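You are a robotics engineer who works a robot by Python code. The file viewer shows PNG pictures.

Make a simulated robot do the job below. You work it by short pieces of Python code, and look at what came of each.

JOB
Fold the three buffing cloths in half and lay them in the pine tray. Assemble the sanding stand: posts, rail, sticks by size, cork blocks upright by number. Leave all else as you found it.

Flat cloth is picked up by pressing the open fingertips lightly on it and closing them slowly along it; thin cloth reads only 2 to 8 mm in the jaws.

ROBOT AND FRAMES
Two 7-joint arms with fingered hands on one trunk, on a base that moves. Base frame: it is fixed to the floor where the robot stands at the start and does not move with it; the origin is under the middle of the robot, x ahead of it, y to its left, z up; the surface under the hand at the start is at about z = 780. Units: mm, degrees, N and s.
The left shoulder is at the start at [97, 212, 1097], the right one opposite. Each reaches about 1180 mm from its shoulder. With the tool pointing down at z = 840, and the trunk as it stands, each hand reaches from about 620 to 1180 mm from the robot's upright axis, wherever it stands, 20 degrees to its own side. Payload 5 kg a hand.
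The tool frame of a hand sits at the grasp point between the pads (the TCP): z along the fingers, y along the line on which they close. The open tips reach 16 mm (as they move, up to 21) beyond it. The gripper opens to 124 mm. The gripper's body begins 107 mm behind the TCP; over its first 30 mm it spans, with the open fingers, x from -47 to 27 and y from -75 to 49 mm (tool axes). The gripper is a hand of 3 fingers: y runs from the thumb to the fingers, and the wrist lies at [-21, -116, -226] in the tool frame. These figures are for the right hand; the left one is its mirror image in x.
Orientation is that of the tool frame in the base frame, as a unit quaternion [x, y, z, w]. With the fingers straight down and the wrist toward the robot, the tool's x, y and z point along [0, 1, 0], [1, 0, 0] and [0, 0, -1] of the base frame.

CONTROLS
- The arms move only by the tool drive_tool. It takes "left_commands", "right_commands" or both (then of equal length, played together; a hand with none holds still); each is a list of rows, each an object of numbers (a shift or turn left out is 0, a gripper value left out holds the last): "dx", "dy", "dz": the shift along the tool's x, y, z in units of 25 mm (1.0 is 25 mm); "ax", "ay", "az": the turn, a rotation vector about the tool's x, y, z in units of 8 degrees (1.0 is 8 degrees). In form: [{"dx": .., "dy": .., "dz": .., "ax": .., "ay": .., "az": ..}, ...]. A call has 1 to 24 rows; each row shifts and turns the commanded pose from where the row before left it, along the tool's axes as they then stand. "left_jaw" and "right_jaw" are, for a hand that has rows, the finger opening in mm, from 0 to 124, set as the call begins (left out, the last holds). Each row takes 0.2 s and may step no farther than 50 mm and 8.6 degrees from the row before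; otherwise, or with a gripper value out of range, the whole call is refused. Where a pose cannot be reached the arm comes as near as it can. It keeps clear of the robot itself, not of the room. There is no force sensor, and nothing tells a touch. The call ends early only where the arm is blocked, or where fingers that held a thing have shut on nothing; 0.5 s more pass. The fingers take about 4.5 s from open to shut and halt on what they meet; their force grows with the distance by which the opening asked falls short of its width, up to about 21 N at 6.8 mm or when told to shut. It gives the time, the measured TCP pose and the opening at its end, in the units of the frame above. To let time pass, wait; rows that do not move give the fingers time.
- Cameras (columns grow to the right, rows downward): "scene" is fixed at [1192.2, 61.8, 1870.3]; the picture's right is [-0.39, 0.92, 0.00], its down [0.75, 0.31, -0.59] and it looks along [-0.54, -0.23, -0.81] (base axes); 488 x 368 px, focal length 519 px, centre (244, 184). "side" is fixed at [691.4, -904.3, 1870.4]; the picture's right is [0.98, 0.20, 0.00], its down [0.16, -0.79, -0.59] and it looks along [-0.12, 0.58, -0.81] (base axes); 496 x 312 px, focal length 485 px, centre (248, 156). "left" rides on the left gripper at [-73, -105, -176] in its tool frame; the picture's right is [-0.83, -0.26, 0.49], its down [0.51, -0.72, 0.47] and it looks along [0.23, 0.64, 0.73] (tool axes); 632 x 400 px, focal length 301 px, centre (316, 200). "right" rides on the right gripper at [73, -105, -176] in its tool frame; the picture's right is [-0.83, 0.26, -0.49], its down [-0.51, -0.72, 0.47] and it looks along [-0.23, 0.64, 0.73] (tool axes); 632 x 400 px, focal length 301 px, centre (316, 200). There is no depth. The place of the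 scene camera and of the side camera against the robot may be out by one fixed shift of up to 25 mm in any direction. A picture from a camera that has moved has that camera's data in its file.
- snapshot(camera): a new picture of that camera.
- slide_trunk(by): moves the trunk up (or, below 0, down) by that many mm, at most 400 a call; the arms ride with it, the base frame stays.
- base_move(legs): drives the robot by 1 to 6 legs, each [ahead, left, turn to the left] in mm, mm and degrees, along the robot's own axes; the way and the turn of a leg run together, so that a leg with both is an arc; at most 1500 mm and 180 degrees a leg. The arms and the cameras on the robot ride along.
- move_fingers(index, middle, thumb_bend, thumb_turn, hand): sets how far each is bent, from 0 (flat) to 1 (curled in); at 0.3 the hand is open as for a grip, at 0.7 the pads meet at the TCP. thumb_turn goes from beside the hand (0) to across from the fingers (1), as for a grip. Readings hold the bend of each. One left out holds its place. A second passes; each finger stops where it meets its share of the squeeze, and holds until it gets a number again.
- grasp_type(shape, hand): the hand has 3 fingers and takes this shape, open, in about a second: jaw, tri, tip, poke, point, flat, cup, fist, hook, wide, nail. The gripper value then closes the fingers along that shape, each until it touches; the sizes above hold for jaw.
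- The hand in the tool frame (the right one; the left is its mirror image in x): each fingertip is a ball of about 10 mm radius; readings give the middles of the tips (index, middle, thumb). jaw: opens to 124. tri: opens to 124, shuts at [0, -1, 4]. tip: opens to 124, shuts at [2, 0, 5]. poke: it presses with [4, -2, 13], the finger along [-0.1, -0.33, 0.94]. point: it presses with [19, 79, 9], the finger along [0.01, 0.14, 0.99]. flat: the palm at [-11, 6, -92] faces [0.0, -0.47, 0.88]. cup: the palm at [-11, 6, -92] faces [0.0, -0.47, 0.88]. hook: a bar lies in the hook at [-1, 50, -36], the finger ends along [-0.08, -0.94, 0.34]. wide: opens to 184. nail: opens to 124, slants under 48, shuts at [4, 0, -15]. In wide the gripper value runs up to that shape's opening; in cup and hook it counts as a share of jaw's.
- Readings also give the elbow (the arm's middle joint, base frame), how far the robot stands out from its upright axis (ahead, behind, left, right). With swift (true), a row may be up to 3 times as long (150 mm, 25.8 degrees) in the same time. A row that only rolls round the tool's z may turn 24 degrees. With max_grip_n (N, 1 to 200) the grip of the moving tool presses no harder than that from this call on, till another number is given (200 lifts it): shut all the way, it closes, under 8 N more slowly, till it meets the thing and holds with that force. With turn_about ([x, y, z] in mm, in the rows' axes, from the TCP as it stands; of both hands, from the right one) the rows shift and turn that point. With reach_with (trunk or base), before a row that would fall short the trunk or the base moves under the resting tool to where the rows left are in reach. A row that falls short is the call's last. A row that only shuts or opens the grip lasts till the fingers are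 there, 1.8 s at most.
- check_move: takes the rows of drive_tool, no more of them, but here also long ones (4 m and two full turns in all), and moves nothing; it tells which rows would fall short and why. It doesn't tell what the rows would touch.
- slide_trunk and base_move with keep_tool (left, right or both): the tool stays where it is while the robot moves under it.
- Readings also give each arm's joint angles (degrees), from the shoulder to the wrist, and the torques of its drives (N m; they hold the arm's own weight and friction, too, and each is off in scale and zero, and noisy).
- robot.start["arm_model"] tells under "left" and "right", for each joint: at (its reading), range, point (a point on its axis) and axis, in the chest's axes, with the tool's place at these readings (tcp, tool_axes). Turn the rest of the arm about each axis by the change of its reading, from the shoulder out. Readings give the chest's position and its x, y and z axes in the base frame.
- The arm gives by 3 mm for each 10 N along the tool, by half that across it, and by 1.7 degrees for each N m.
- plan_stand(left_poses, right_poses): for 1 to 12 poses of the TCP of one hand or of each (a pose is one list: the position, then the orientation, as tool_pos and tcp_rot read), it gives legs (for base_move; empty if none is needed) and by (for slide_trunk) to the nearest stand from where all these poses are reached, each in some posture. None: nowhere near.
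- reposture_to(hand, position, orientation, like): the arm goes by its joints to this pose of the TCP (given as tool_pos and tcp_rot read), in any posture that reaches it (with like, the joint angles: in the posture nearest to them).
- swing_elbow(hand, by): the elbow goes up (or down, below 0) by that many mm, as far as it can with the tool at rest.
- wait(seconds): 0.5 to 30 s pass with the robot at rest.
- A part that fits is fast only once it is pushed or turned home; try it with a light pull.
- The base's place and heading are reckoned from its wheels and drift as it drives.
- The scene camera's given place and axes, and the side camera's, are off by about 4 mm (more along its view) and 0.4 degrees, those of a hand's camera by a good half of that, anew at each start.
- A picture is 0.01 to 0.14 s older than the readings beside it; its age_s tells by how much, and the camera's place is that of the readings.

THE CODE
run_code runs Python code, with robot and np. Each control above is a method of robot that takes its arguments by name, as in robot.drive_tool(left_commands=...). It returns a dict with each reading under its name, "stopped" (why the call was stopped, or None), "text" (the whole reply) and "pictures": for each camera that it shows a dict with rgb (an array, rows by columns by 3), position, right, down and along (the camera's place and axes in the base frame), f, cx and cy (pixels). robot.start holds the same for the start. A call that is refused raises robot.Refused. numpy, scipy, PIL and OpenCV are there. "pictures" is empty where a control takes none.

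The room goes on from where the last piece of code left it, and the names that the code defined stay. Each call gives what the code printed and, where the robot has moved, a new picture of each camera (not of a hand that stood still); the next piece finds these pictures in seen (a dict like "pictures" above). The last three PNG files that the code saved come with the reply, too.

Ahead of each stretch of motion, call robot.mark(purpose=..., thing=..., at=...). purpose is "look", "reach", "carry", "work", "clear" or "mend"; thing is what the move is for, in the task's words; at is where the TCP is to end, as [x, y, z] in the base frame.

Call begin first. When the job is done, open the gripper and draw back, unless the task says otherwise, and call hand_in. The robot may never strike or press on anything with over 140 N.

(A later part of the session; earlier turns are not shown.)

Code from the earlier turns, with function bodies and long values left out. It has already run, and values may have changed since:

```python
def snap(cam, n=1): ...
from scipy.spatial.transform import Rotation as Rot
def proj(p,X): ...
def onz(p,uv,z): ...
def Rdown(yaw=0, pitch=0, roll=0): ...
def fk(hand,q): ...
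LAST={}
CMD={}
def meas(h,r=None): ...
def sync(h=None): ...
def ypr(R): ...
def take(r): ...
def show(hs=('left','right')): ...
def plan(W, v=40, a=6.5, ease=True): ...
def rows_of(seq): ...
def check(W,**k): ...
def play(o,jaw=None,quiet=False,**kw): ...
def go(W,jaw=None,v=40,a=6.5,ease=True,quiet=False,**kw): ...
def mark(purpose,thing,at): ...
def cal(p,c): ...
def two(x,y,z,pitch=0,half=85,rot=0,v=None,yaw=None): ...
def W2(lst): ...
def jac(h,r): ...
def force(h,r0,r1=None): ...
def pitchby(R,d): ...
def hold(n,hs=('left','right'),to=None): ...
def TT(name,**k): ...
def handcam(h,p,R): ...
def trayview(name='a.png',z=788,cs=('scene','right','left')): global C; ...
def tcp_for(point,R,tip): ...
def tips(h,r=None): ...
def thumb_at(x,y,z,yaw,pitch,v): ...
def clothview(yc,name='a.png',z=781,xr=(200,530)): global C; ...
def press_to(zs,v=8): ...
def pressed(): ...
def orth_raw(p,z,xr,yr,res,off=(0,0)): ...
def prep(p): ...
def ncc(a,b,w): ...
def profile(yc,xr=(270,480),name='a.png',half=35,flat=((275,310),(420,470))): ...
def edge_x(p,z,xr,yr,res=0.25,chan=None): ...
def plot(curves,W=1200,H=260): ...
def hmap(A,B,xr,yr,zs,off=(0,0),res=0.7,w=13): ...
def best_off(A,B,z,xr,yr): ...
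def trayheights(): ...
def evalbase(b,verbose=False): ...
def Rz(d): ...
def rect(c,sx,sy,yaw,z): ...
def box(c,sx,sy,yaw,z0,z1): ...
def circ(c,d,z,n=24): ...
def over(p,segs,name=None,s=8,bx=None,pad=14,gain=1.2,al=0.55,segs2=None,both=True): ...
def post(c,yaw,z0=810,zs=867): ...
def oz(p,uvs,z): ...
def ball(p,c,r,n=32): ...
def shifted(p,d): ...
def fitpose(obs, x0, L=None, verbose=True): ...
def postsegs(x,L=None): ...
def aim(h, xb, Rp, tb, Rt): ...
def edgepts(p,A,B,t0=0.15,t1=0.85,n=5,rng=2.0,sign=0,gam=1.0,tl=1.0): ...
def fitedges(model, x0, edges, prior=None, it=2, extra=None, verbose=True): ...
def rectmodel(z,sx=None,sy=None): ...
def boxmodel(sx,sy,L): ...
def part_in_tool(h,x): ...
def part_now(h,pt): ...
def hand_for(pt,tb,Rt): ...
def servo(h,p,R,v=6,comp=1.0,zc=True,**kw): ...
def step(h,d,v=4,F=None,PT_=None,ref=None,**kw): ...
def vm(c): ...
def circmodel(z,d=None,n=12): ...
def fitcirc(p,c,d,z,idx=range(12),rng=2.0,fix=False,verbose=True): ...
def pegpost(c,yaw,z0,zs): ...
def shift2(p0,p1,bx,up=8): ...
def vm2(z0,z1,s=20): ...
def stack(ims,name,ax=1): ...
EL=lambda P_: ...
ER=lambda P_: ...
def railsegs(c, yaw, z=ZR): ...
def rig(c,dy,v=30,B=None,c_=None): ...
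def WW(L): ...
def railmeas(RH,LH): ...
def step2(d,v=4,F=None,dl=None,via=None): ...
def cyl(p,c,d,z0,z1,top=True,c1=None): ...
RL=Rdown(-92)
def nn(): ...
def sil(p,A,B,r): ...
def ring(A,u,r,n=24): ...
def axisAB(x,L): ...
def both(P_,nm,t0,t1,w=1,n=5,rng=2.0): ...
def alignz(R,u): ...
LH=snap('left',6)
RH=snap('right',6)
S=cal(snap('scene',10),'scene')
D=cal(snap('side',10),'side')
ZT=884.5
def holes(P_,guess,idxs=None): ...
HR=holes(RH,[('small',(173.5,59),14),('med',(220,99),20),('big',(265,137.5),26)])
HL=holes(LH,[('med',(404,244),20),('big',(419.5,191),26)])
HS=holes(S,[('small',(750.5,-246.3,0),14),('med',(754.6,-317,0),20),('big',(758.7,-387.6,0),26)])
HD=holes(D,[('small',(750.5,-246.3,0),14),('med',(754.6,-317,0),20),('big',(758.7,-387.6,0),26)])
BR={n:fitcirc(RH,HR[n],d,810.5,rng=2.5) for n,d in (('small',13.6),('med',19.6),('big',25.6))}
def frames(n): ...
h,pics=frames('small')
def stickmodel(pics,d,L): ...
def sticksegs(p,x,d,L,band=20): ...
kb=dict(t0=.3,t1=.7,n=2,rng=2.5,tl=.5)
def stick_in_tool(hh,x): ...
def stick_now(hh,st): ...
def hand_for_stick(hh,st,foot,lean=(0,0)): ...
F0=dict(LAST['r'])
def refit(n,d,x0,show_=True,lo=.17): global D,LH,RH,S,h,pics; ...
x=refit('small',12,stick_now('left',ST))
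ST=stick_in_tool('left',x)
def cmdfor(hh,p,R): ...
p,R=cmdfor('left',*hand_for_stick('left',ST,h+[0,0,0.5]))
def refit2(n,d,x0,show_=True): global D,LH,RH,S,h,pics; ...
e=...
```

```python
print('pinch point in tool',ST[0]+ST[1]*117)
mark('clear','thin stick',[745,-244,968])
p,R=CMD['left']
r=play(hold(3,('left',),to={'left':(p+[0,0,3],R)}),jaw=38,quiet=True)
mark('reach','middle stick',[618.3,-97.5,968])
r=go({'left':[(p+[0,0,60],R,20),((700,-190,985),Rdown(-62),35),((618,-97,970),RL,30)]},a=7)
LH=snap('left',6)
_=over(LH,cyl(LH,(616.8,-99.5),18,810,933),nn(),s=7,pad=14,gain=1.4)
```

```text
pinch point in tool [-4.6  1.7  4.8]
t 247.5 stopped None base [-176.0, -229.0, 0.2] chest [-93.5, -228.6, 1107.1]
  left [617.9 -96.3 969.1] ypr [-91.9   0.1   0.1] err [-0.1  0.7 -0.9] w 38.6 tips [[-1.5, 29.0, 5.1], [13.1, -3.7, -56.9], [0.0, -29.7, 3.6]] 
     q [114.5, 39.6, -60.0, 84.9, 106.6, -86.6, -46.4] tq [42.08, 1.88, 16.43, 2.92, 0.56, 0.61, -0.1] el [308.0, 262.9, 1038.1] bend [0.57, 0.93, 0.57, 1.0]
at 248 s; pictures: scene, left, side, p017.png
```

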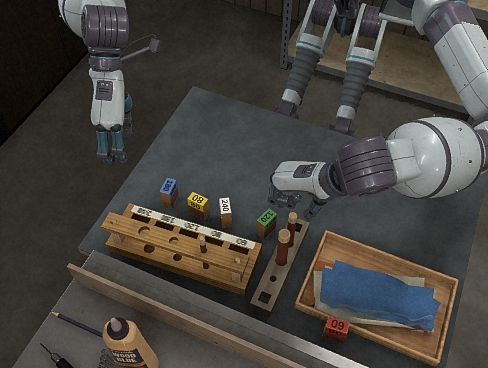

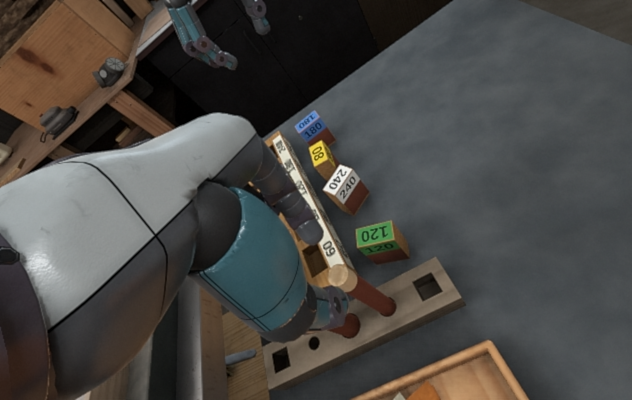

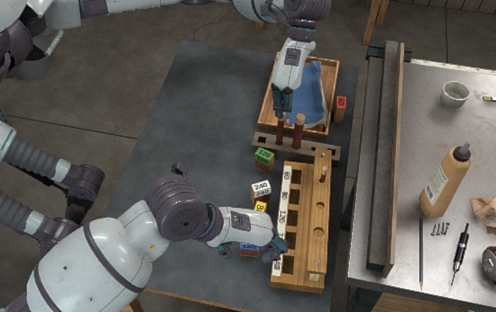

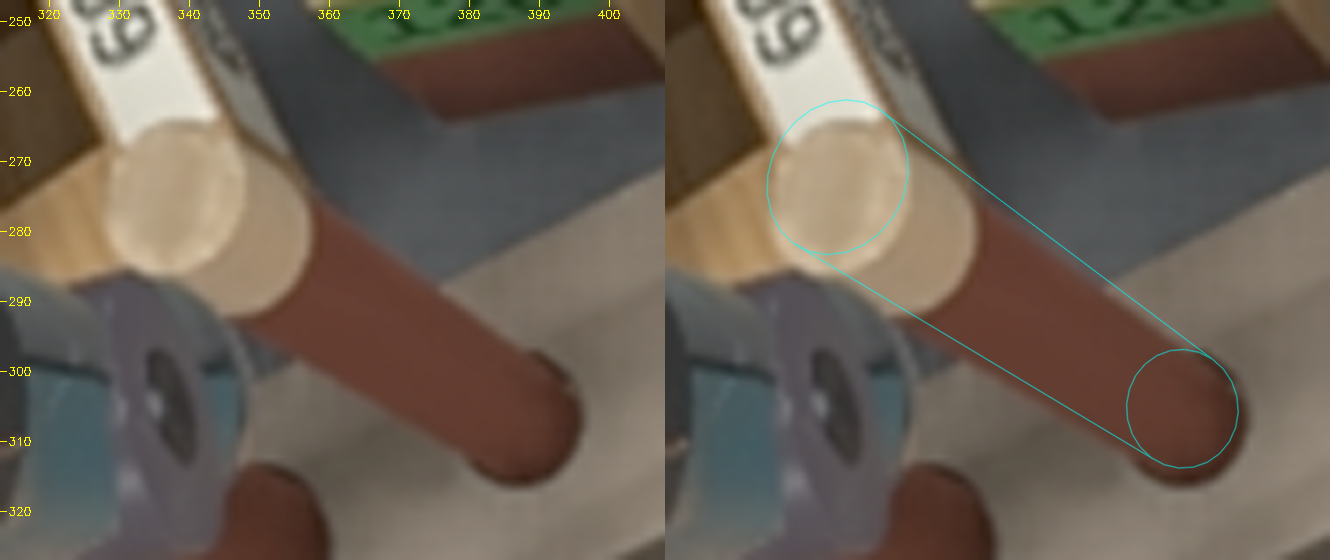

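```python
c=fitcirc(LH,onz(LH,(338,275),931.5),18,931.5); print(c)
mark('reach','middle stick',[619,-96.2,906])
r=go({'left':[((618.6,-96.2,945),RL,14),((618.6,-96.2,907),RL,18)]})
LH=snap('left',6); T=tips('left'); p,R=meas('left')
xs=fitedges(stickmodel({'L':LH},18,124),[617,-97.6,810,0,0],both(LH,'L',.08,.7,rng=3)+[(LH,'Lt',kb,1)],prior=[3,3,.01,.01,.01],it=3)
print('stick in tool',R.T@(np.r_[xs[:2],p[2]-4]-p))
_=over(LH,sticksegs(LH,xs,18,124),nn(),s=7,bx=(280,205,385,325),gain=1.4,segs2=ball(LH,T[0],10)+ball(LH,T[2],11))
```

```text
[617.9 -98.   18.3]
t 249.1 stopped None base [-176.0, -229.0, 0.2] chest [-93.4, -228.5, 1106.7]
  left [618.6 -95.9 905.2] ypr [-91.9   0.   -0.1] err [ 0.   0.3 -1.8] w 38.6 tips [[-1.5, 29.0, 5.1], [13.1, -3.7, -56.9], [0.0, -29.7, 3.6]] 
     q [110.2, 40.4, -61.3, 85.9, 104.6, -83.0, -48.8] tq [40.96, 3.08, 16.98, 4.4, 0.64, 0.64, -0.25] el [299.0, 268.0, 1008.9] bend [0.57, 0.93, 0.57, 1.0]
[615.74, -97.02, 810.0, -0.0, -0.0] | L0:4 -0.76/1.19 L1:5 0.45/1.12 Lt:2 -0.02/0.16
stick in tool [-2.8  1.2  4. ]
at 249 s; pictures: scene, left, side, p018.png
```

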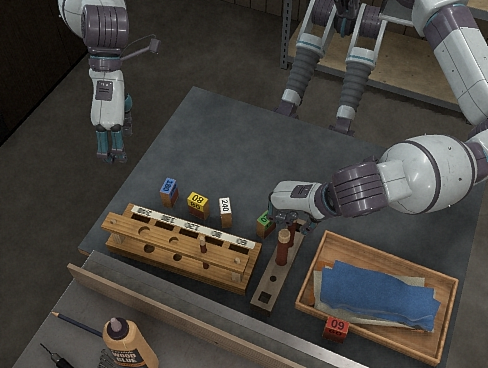

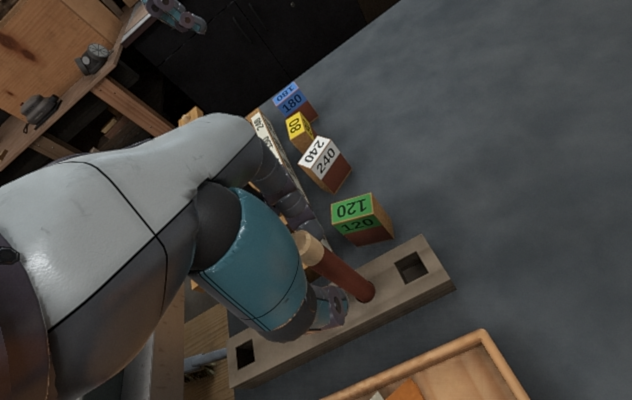

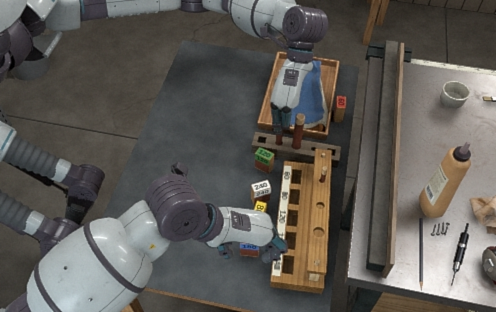

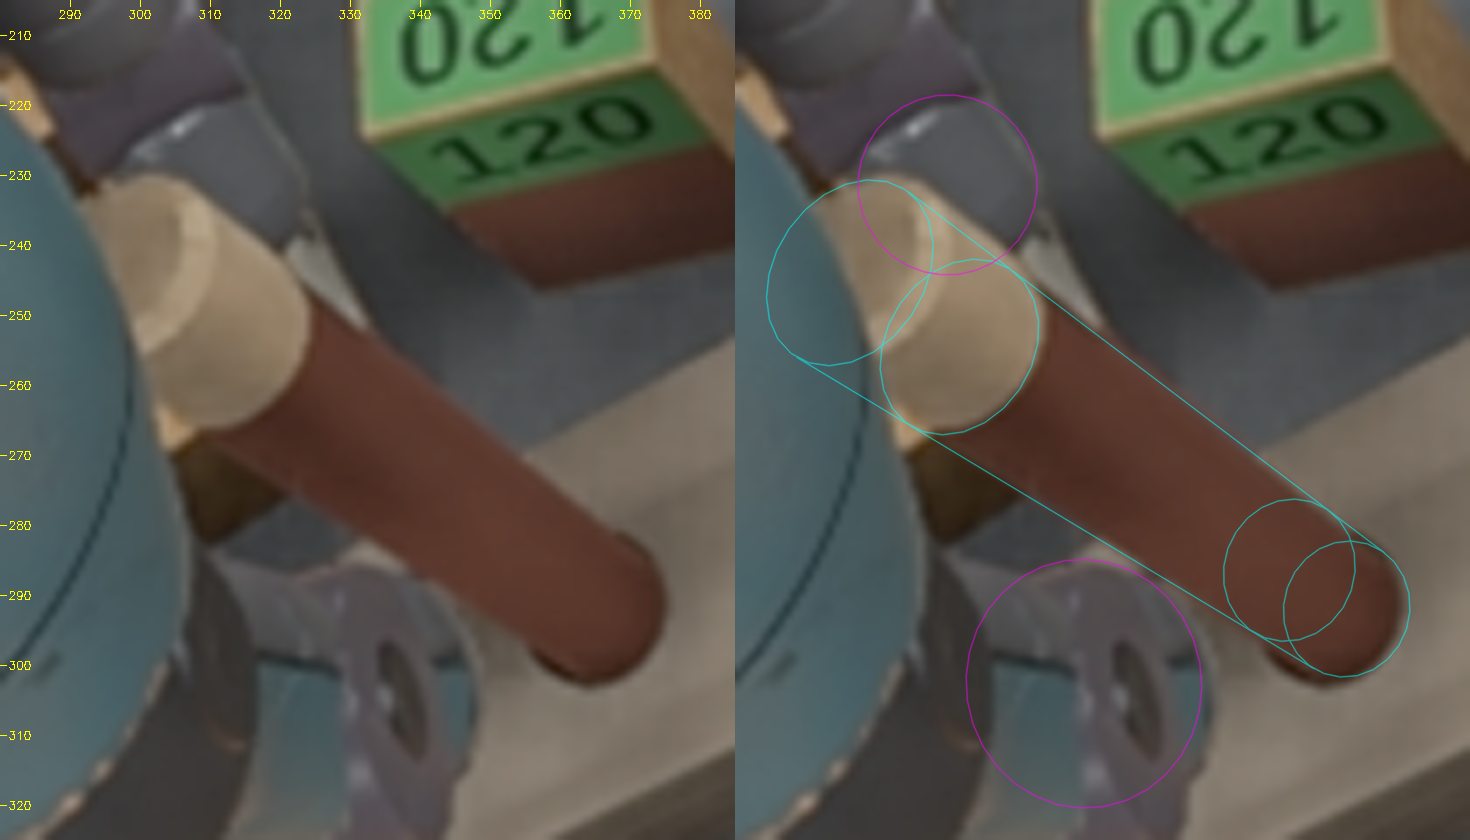

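```python
F0=dict(LAST['r'])
r=play(hold(6,('left',)),jaw=11); print(force('left',F0))
LG=snap('left',4); ok=13<r['left_width']<19
if ok:
    mark('carry','middle stick',[748.5,-318,1030])
    p,R=CMD['left']
    r=go({'left':[(p+[0,0,36],R,10)]},quiet=True); print(r['left_width'],r['left_fingertips'],r['stopped'])
    LH=snap('left',4); sh=shift2(LG,LH,(298,236,326,264)); print('head shift in hand',sh)
    if not r['stopped'] and np.linalg.norm(sh[0])<4:
        r=go({'left':[((619,-104,1000),Rdown(-90),24),((645,-200,1034),Rdown(-75),30),((720,-305,1036),Rdown(-52),30),((748.5,-317,1030),Rdown(-45),22)]},a=6)
LH=snap('left',6); RH=snap('right',6); S=cal(snap('scene',10),'scene'); D=cal(snap('side',10),'side')
```

```text
t 251.3 stopped None base [-176.0, -229.0, 0.2] chest [-93.4, -228.5, 1106.7]
  left [618.6 -95.9 905.3] ypr [-91.9   0.   -0.1] err [ 0.   0.3 -1.7] w 16.2 tips [[-2.8, 14.5, 3.7], [13.6, -3.3, -70.8], [0.4, -17.4, 3.8]] 
     q [110.2, 40.4, -61.3, 85.9, 104.6, -83.0, -48.7] tq [41.78, 3.67, 16.69, 4.24, 0.59, 0.65, -0.32] el [299.0, 269.0, 1009.0] bend [0.67, 1.0, 0.64, 1.0]
[-0.3 -0.5 -0.3]
15.9 [[-3.1, 14.9, 5.4], [13.6, -3.3, -70.8], [0.4, -17.4, 3.8]] None
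head shift in hand (array([-0.2, -0.5]), 0.99)
t 255.9 stopped None base [-176.0, -229.0, 0.2] chest [-93.8, -228.5, 1107.2]
  left [ 749.1 -316.5 1028.1] ypr [-45.    0.1  -0.1] err [ 0.6  0.5 -1.9] w 15.1 tips [[-3.1, 14.9, 5.4], [13.6, -3.3, -70.8], [-0.1, -17.9, 3.2]] 
     q [127.0, 16.5, -71.0, 68.3, 80.0, -71.6, 6.2] tq [48.98, -2.27, 16.31, 3.41, -0.23, 1.21, -0.23] el [390.9, 84.9, 1118.0] bend [0.66, 1.0, 0.65, 1.0]
at 256 s; pictures: scene, left, side
```

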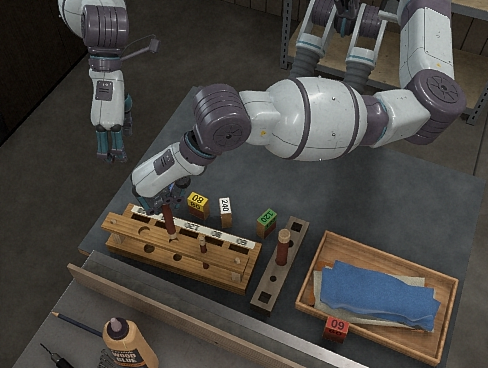

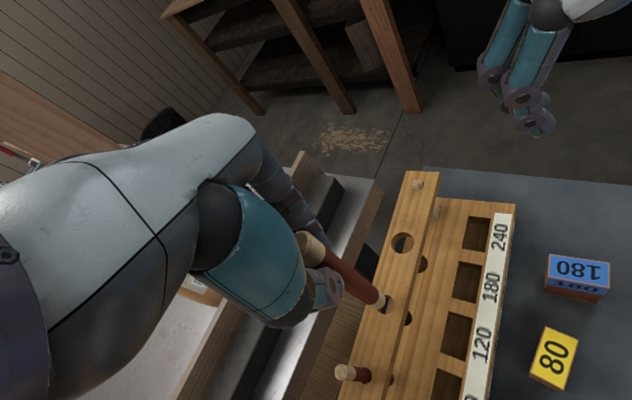

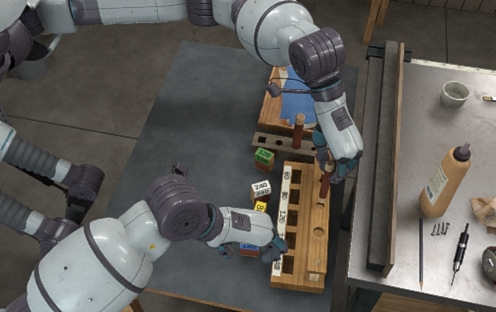

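```python
def rehole(n,ref,dref,LHuv):
    old={k:dict(v) for k,v in (('R',HR),('S',HS),('D',HD))}
    for P_,H,nm in ((RH,HR,'R'),(S,HS,'S'),(D,HD,'D')):
        c=fitcirc(P_,H[ref],dref,ZT,rng=1.6); dd=c[:2]-H[ref][:2]; print(nm,'moved',dd.round(2),c[2].round(1))
        if np.linalg.norm(dd)<2.5 and abs(c[2]-dref)<1.3:
            for k in H: H[k]=np.r_[H[k][:2]+dd,0]
    c=fitcirc(LH,onz(LH,LHuv,ZT),dref,ZT,rng=2.5); dd=c[:2]-HL[ref][:2]; print('L moved',dd.round(2),c[2].round(1))
    for k in HL: HL[k]=np.r_[HL[k][:2]+dd,0]
rehole('med','big',26,(402.5,243))
h,pics=frames('med'); p,R=meas('left')
def fitstick(d,x0,lo=.17):
    E=both(LH,'L',lo,.4,rng=3)+both(pics['R'],'R',.05,.45,rng=3)+both(pics['S'],'S',lo,.6,.7,rng=1.8)+both(pics['D'],'D',lo,.55,.7,rng=1.8)+[(pics['R'],'Rb',kb,1),(LH,'Lb',kb,1),(pics['D'],'Db',kb,.7),(pics['S'],'Sb',kb,.7)]
    x=fitedges(stickmodel(pics,d,150),x0,E,prior=[5,5,5,5,5],it=4); print('foot - hole',x[:3]-h)
    stack([over(pics[c],sticksegs(pics[c],x,d,150),s=s_,both=False,gain=1.4,pad=10,segs2=circ(h,d+2,ZT)) for c,s_ in (('L',6),('R',5),('S',8),('D',8))],nn())
    return x
x=fitstick(18,np.r_[p+R@[-2,0,121],0,0])
```

```text
R moved [-0.1 -0.1] 25.8
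S moved [0.8 0.5] 28.0
D moved [-0.   0.1] 25.7
L moved [-0.3  0.2] 25.8
[747.26, -318.28, 907.74, -0.54, -0.78] | L0:5 -0.04/0.10 L1:5 0.69/1.04 R0:5 -0.34/0.24 R1:5 -0.01/0.23 S0:5 -0.01/0.19 S1:5 -0.06/0.05 D0:4 0.27/0.09 D1:5 0.97/0.68 Rb:2 0.08/0.05 Lb:2 -0.10/0.04 Db:2 -0.27/0.01 Sb:2 0.10/0.04
foot - hole [ 0.3  0.9 23.2]
at 256 s; pictures: p019.png
```

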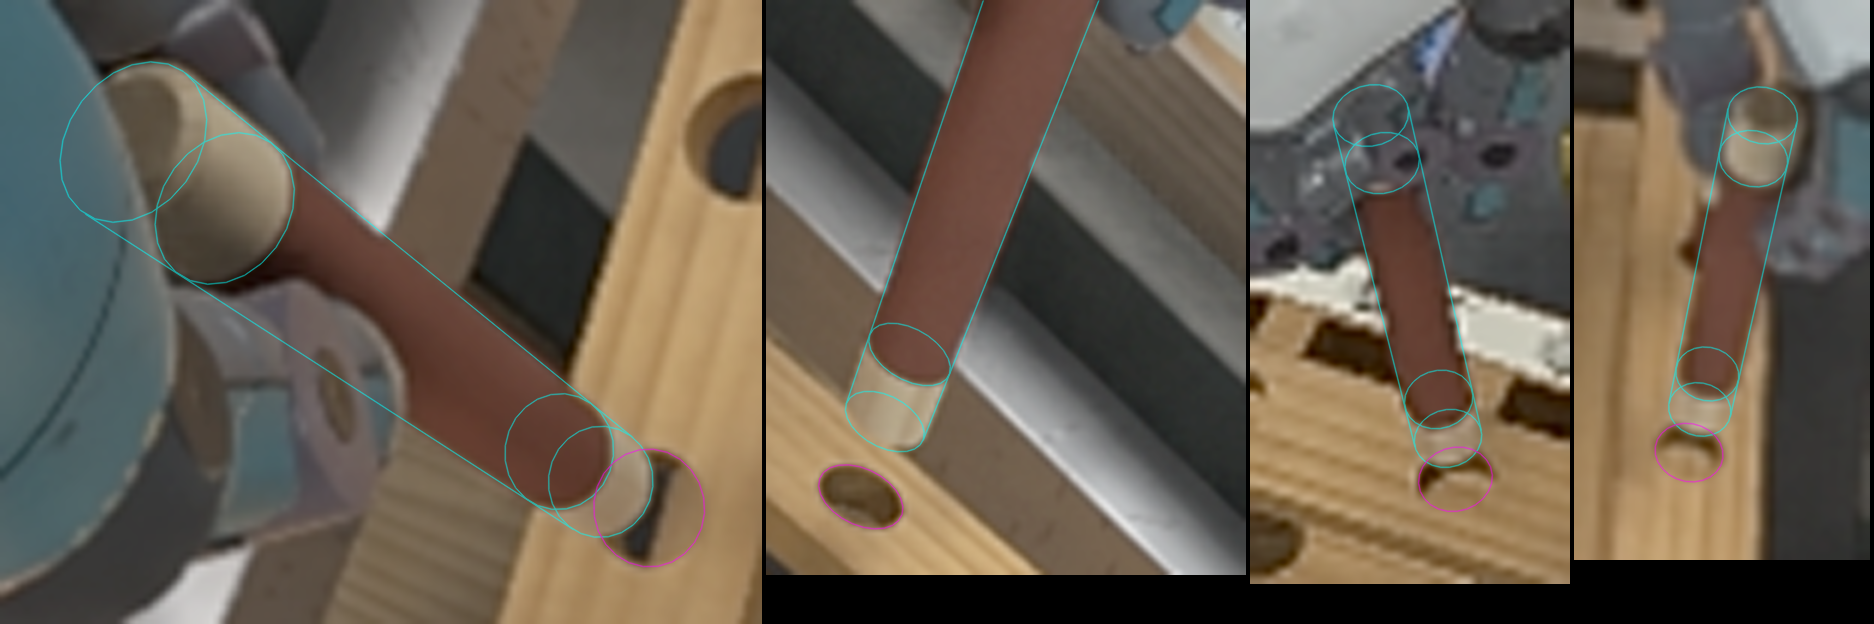

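```python
ST=stick_in_tool('left',x); F0=dict(LAST['r'])
p,R=cmdfor('left',*hand_for_stick('left',ST,h+[0,0,3]))
mark('carry','middle stick',p+[0,0,-71])
r=go({'left':[(p,R,9),(p+[0,0,-10],R,5)]},quiet=True); e=meas('left')[0]-CMD['left'][0]; xn=stick_now('left',ST); print(e,xn[:3]-h,xn[3:],force('left',F0))
LH=snap('left',4); sh=shift2(LG,LH,(298,236,326,264)); print(sh)
if e[2]<0 and np.linalg.norm(sh[0])<3:
    d=np.clip(h[:2]-xn[:2],-1,1)*0.7
    e=step('left',[d[0],d[1],-61],13,F0)
refit2('med',18,stick_now('left',ST))
```

```text
[ 0.6  0.  -1.6] [ 0.5  0.1 -6.7] [-0.2 -0.3] [-1.5 -0.   1.2]
(array([ 0.4, -0.6]), 0.82)
t 259.4 cmd z 938.7 pos [ 749.4 -315.8  936.2] err [ 0.4  0.5 -2.5] F [-0.3 -0.4 -0.4] w 14.8 [[-3.1, 14.9, 5.4], [13.6, -3.3, -70.8], [0.1, -18.5, 2.3]] 
predicted foot - base hole [-0.4  1.1  5.4] [-0.2 -0.3]
at 259 s; pictures: scene, left, side, p020.png
```

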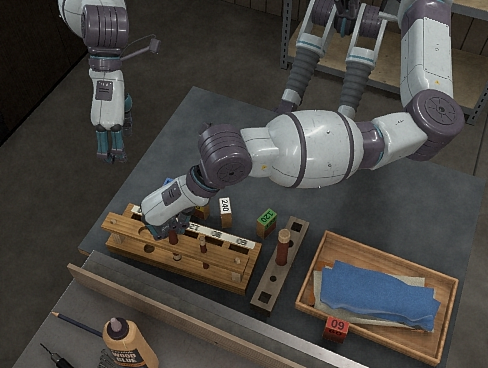

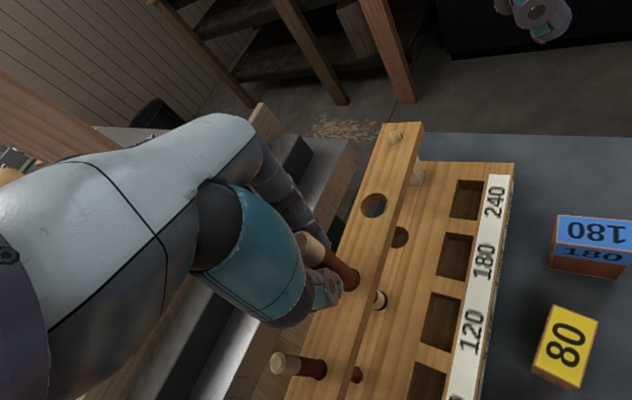

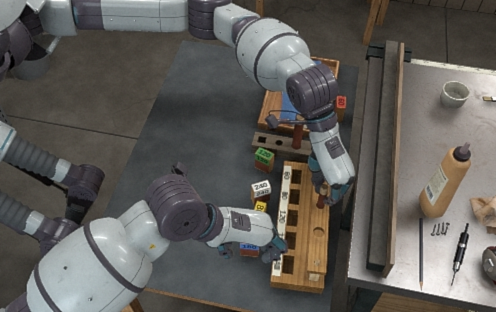

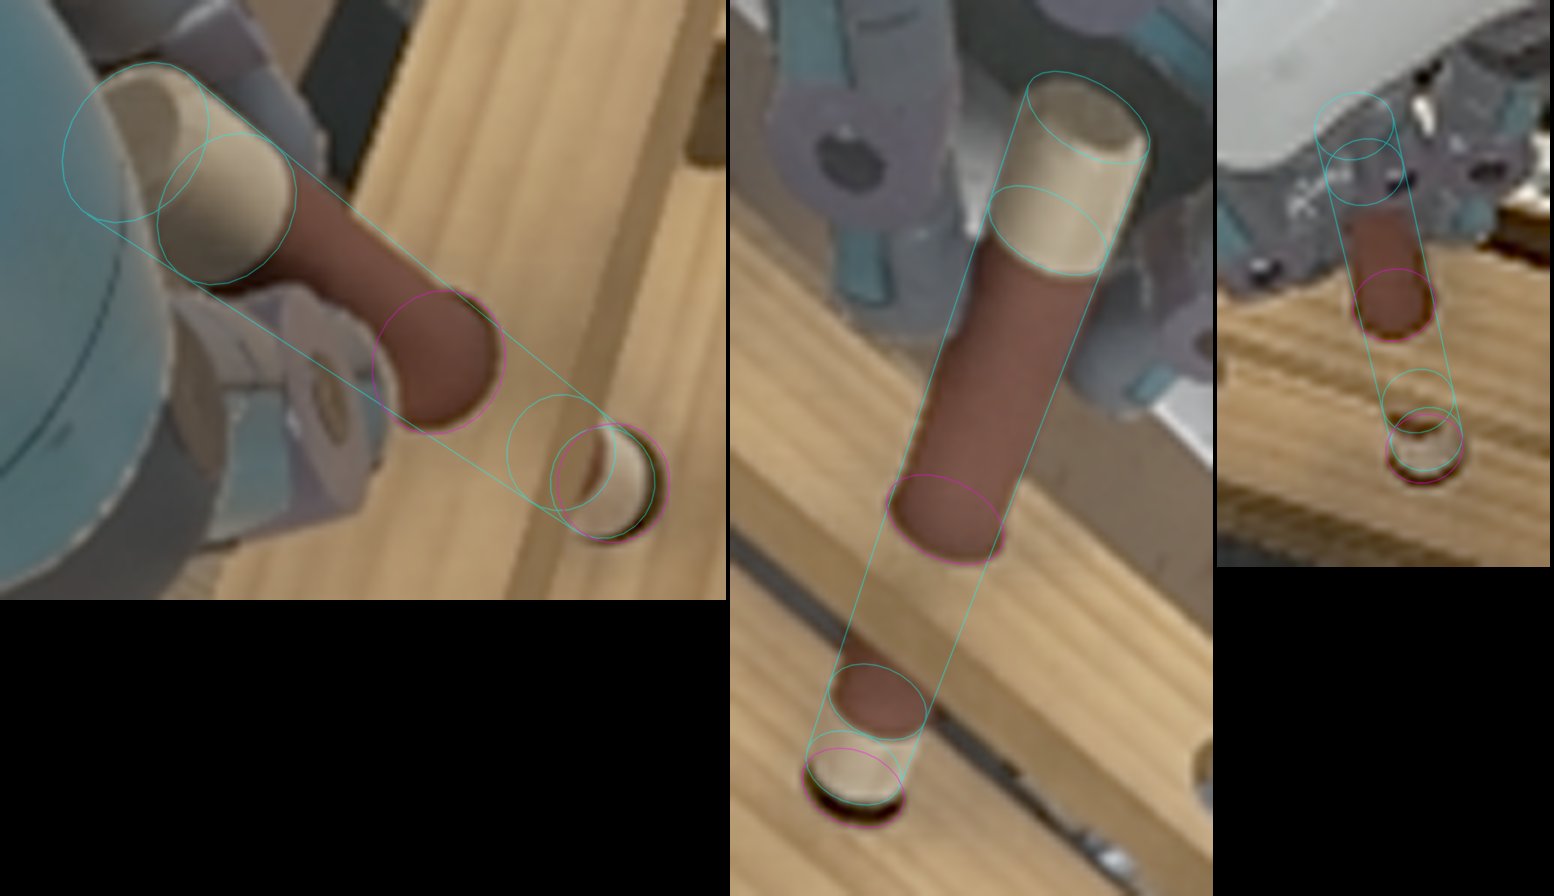

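```python
mark('carry','middle stick',meas('left')[0]+[0,0,-27.5])
e=step('left',[0,-0.5,-31],6,F0); xn=stick_now('left',ST); print(xn)
LH=snap('left',4); sh=shift2(LG,LH,(298,236,326,264)); print(sh)
refit2('med',18,xn)
if xn[2]<790 and e[2]>-1.2 and np.linalg.norm(sh[0])<3:
    mark('clear','middle stick',[749,-316,968])
    p,R=CMD['left']
    r=play(hold(3,('left',),to={'left':(p+[0,0,3],R)}),jaw=44,quiet=True)
    R45=Rdown(-45); cb=np.array([665.3,-99.3,0]); pg=cb-R45@[-2,1.5,0]
    mark('reach','thick stick',[pg[0],pg[1],968])
    r=go({'left':[(p+[0,0,60],R,20),((715,-235,985),R45,35),((pg[0],pg[1],970),R45,30)]},a=7)
    LH=snap('left',6)
    _=over(LH,cyl(LH,cb,24,810,931.5),nn(),s=7,pad=14,gain=1.4)
```

```text
t 261.3 cmd z 907.7 pos [ 749.2 -316.7  908.9] err [0.2 0.1 1.2] F [-0.2 -0.3  4.6] w 15.1 [[-3.1, 14.9, 5.4], [13.6, -3.3, -70.8], [0.1, -18.5, 2.3]] 
[ 747.2 -319.9  788.6   -0.4   -0.1]
(array([-0.6, -0.2]), 0.83)
predicted foot - base hole [ -0.2  -0.1 -21.9] [-0.4 -0.1]
t 265.3 stopped None base [-176.0, -229.0, 0.2] chest [-93.4, -228.5, 1106.7]
  left [665.4 -96.6 968.8] ypr [-45.   -0.1  -0.1] err [-0.3  0.2 -1.2] w 46.1 tips [[-1.0, 32.1, 5.3], [13.4, -3.2, -56.9], [0.3, -33.5, 2.2]] 
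     q [119.0, 43.9, -68.1, 93.4, 84.1, -70.6, 3.2] tq [40.81, 0.78, 17.27, 2.45, -0.19, 1.11, -0.29] el [290.9, 290.0, 1065.0] bend [0.55, 0.93, 0.54, 1.0]
at 265 s; pictures: scene, left, side, p021.png, p022.png
```

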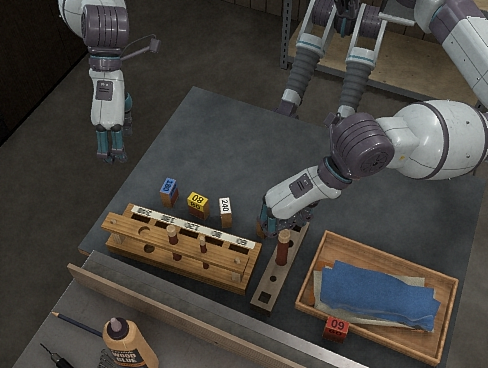

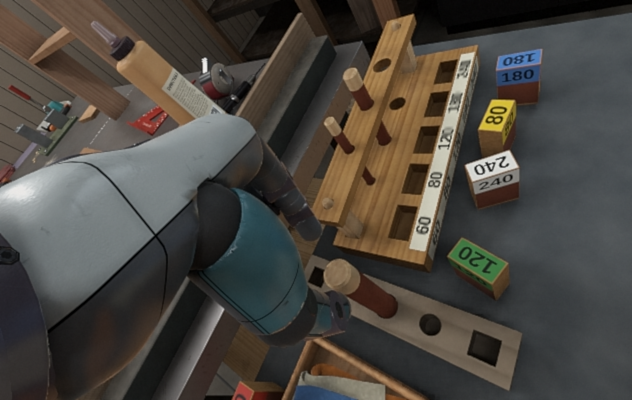

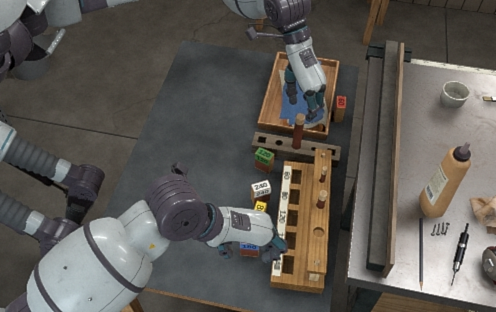

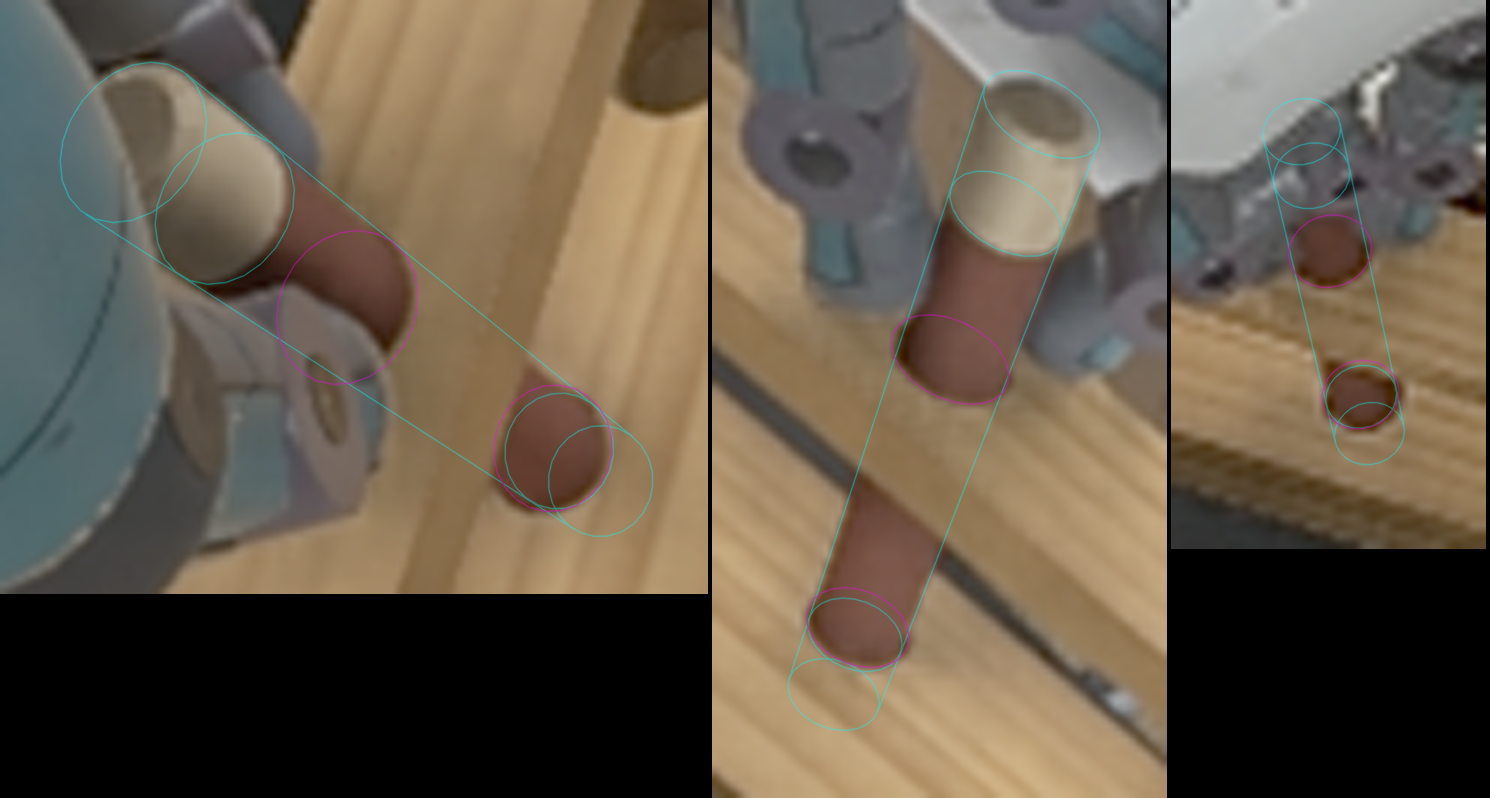

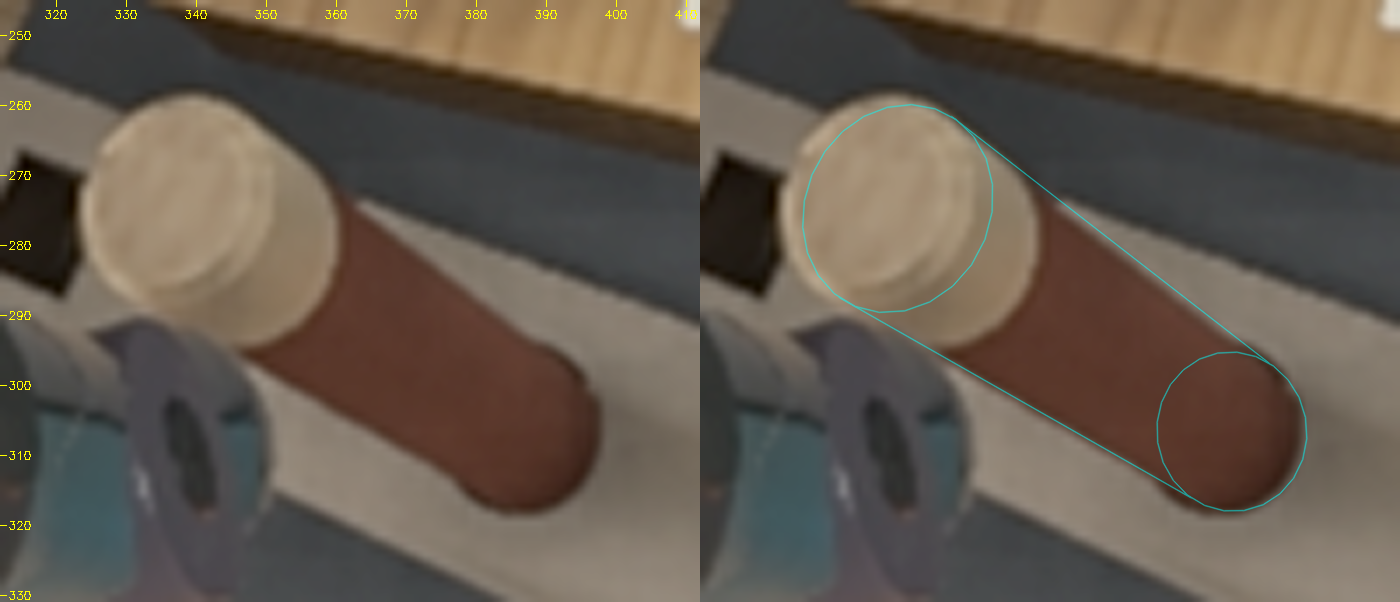

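```python
c=fitcirc(LH,onz(LH,(337.3,273.5),931.5),24,931.5); print(c, fitcirc(LH,onz(LH,(386,306),810),26,810,idx=range(4,10),fix=True))
cb=np.r_[c[:2],0]; pg=cb-R45@[-1.5,1.5,0]
mark('reach','thick stick',[pg[0],pg[1],906])
r=go({'left':[((pg[0],pg[1]-.2,945),R45,14),((pg[0],pg[1]-.2,907),R45,18)]})
LH=snap('left',6); T=tips('left'); p,R=meas('left'); print('stick in tool',R.T@(np.r_[cb[:2],p[2]-4]-p))
_=over(LH,sticksegs(LH,np.r_[cb[:2],810,0,0],24,124),nn(),s=7,bx=(280,205,385,325),gain=1.4,segs2=ball(LH,T[0],10)+ball(LH,T[2],11))
```

```text
[668.1 -99.1  24.8] [667.1 -99.4]
t 267.0 stopped None base [-176.0, -229.0, 0.2] chest [-93.4, -228.7, 1107.2]
  left [668.1 -97.  906. ] ypr [-45.   -0.3  -0.1] err [-0.   0.2 -1. ] w 46.1 tips [[-1.0, 32.1, 5.3], [13.4, -3.2, -56.9], [0.3, -33.5, 2.2]] 
     q [114.7, 44.4, -69.8, 94.0, 81.3, -66.2, 2.8] tq [39.27, 2.56, 19.46, 1.96, -0.43, 1.26, -0.2] el [284.1, 293.1, 1038.0] bend [0.55, 0.93, 0.54, 1.0]
stick in tool [-1.5  1.5  4. ]
at 267 s; pictures: scene, left, side, p023.png
```

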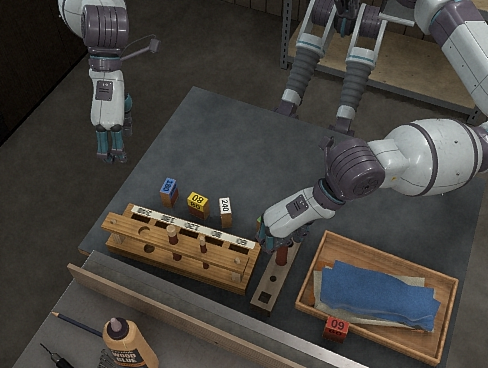

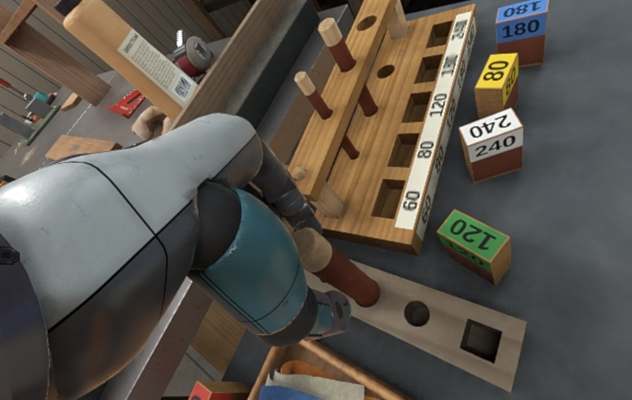

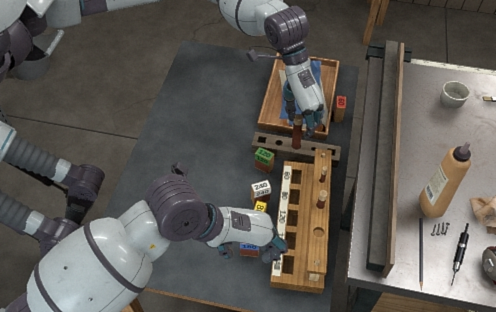

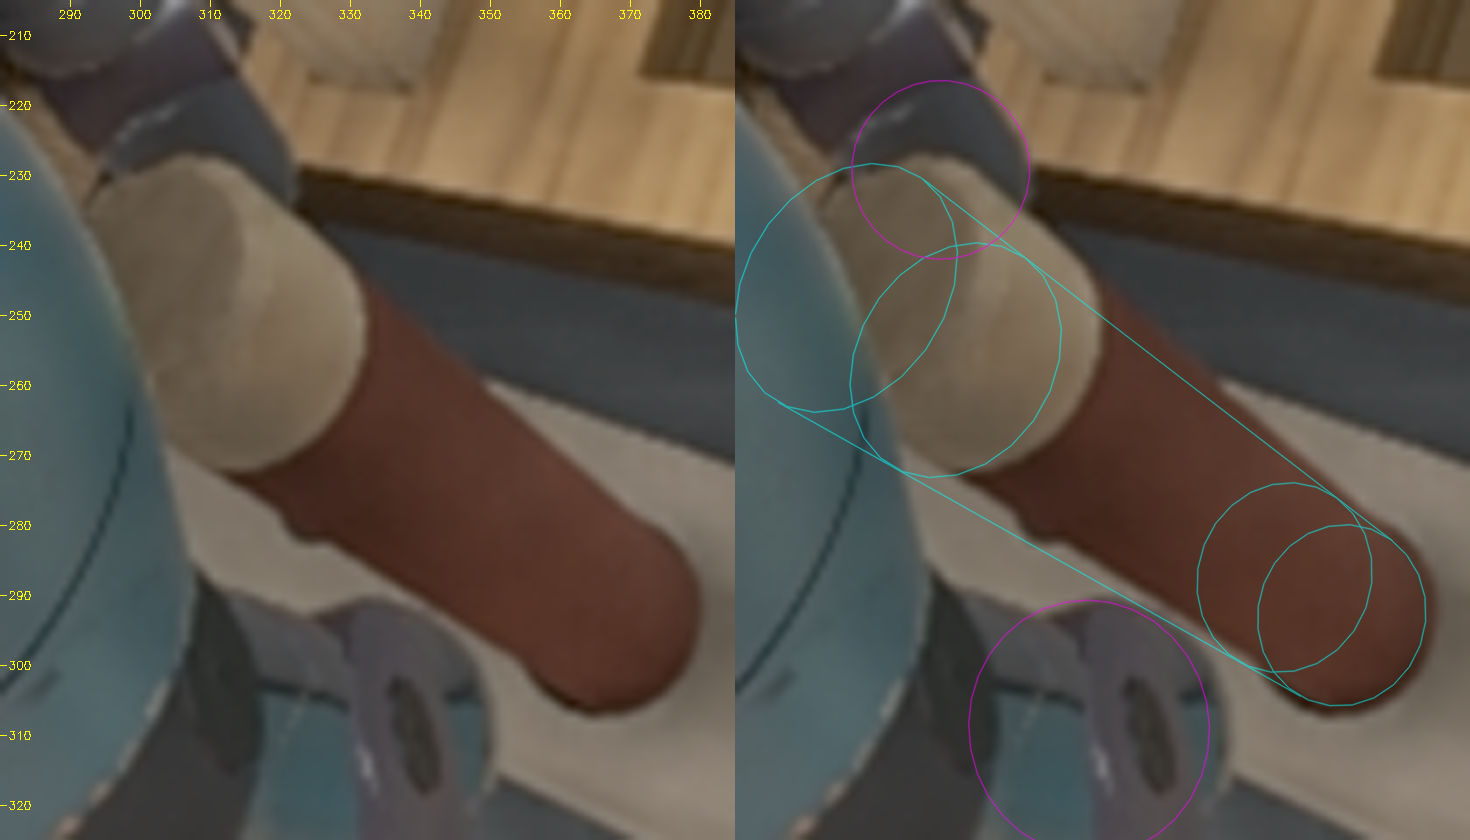

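```python
mark('mend','thick stick',[pg[0],pg[1],915])
e=step('left',[0,0,9],6)
LH=snap('left',6); T=tips('left'); p,R=meas('left'); RH=snap('right',4)
_=over(LH,sticksegs(LH,np.r_[cb[:2],810,0,0],24,124),nn(),s=7,bx=(280,205,385,325),gain=1.4,segs2=ball(LH,T[0],10)+ball(LH,T[2],11))
q=p+R@[-1.5,1.5,-8]; print([ (proj(LH,q+R[:,i])-proj(LH,q)).round(2).tolist() for i in range(3)])
```

```text
t 267.9 cmd z 916.0 pos [667.7 -96.4 914.7] err [-0.4  0.8 -1.3] F  w 46.1 [[-1.0, 32.1, 5.3], [13.4, -3.2, -56.9], [0.3, -33.5, 2.2]] 
[[-1.2, 0.67], [-0.36, -1.22], [0.73, 0.48]]
at 268 s; pictures: scene, left, side, p024.png
```

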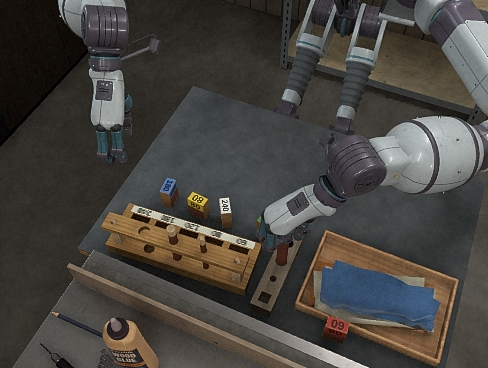

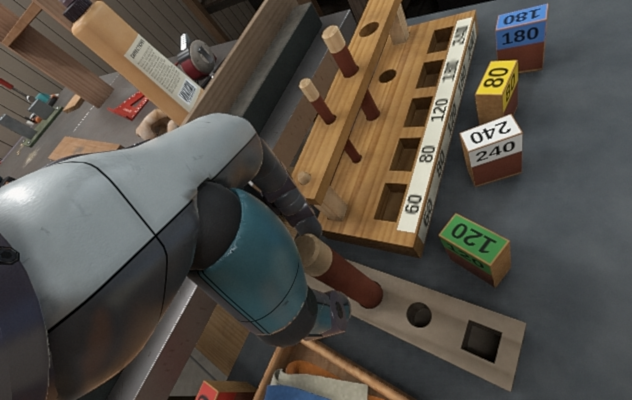

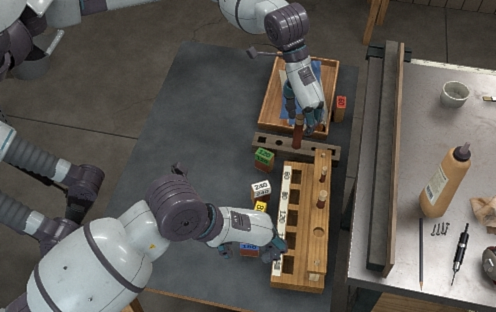

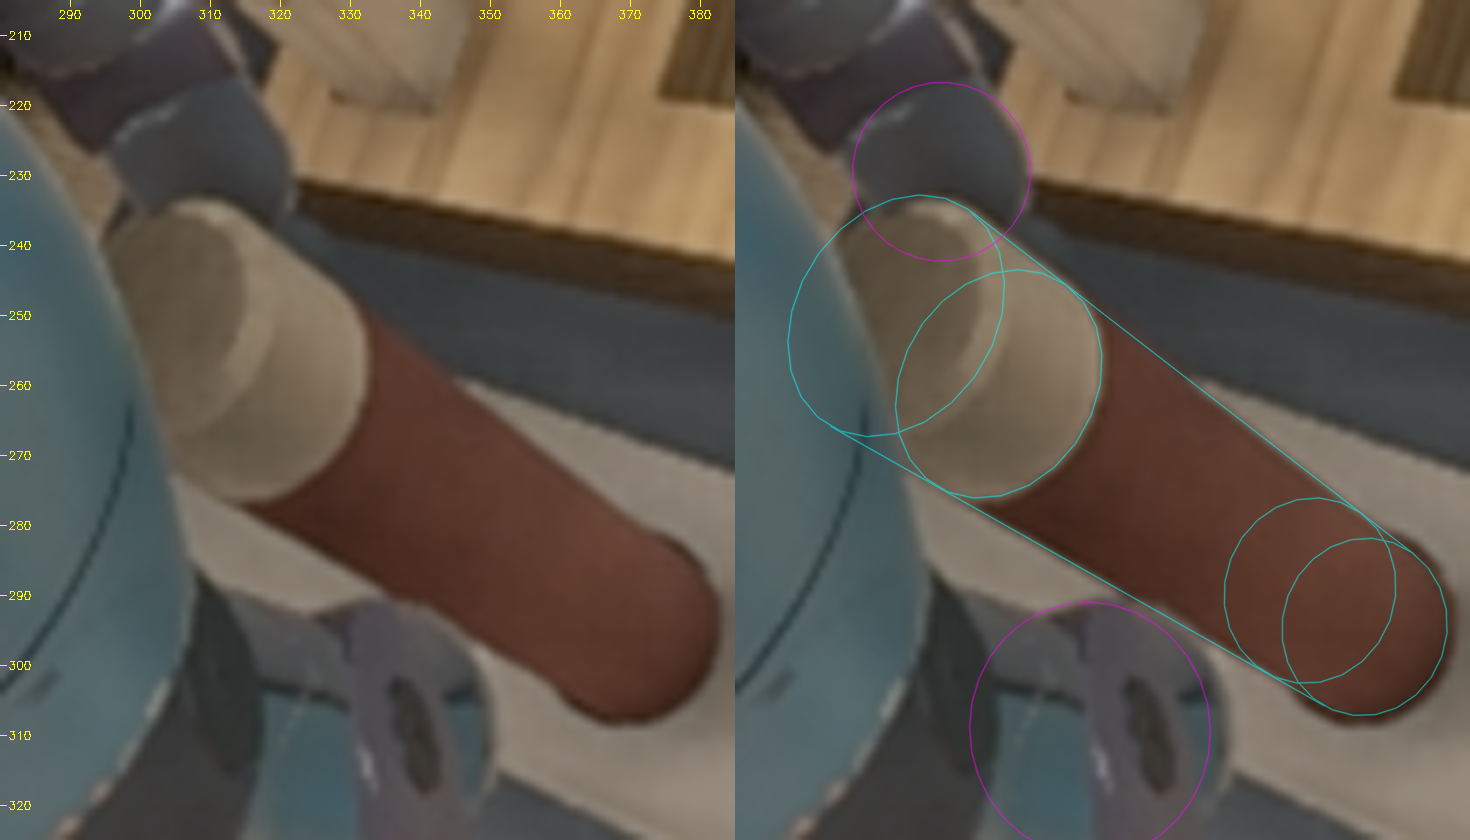

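```python
F0=dict(LAST['r']); mark('reach','thick stick',[pg[0],pg[1],915])
r=play(hold(7,('left',)),jaw=17); print(force('left',F0))
LG=snap('left',4); ok=19<r['left_width']<25
if ok:
    mark('carry','thick stick',[752.5,-387,1038])
    p,R=CMD['left']
    r=go({'left':[(p+[0,0,36],R,10)]},quiet=True); print(r['left_width'],r['left_fingertips'],r['stopped'])
    LH=snap('left',4); sh=shift2(LG,LH,(303,240,334,268)); print('head shift in hand',sh)
    if not r['stopped'] and np.linalg.norm(sh[0])<4:
        r=go({'left':[((668,-112,1005),R45,24),((672,-260,1042),R45,32),((705,-372,1044),R45,28),((752.5,-387,1039),R45,20)]},a=6)
LH=snap('left',6); RH=snap('right',6); S=cal(snap('scene',10),'scene'); D=cal(snap('side',10),'side')
```

```text
t 271.0 stopped None base [-176.0, -229.0, 0.2] chest [-93.5, -228.6, 1107.2]
  left [667.8 -96.4 914.3] ypr [-45.   -0.3  -0.1] err [-0.3  0.8 -1.7] w 20.9 tips [[-1.9, 18.2, 4.6], [11.5, -3.4, -71.1], [0.0, -21.2, 3.1]] 
     q [115.1, 44.4, -69.4, 94.0, 81.6, -66.9, 2.8] tq [40.83, 1.1, 19.64, 1.77, -0.31, 1.06, -0.34] el [284.8, 293.1, 1041.0] bend [0.64, 1.0, 0.63, 1.0]
[-1.   0.4 -0.4]
20.3 [[-1.9, 18.2, 4.6], [11.5, -3.4, -71.1], [0.0, -21.2, 3.1]] None
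head shift in hand (array([0.4, 0.5]), 0.98)
t 276.2 stopped None base [-176.0, -229.0, 0.2] chest [-93.6, -228.5, 1107.9]
  left [ 753.3 -387.3 1037.1] ypr [-45.   -0.3  -0. ] err [ 0.8 -0.3 -1.9] w 20.0 tips [[-2.7, 18.0, 4.9], [11.5, -3.4, -71.1], [0.0, -21.2, 3.1]] 
     q [128.5, 8.5, -71.5, 61.0, 78.7, -71.5, 7.1] tq [48.95, -0.04, 14.76, 3.13, -0.43, 1.23, -0.24] el [399.9, 19.0, 1130.8] bend [0.64, 1.0, 0.63, 1.0]
at 276 s; pictures: scene, left, side
```

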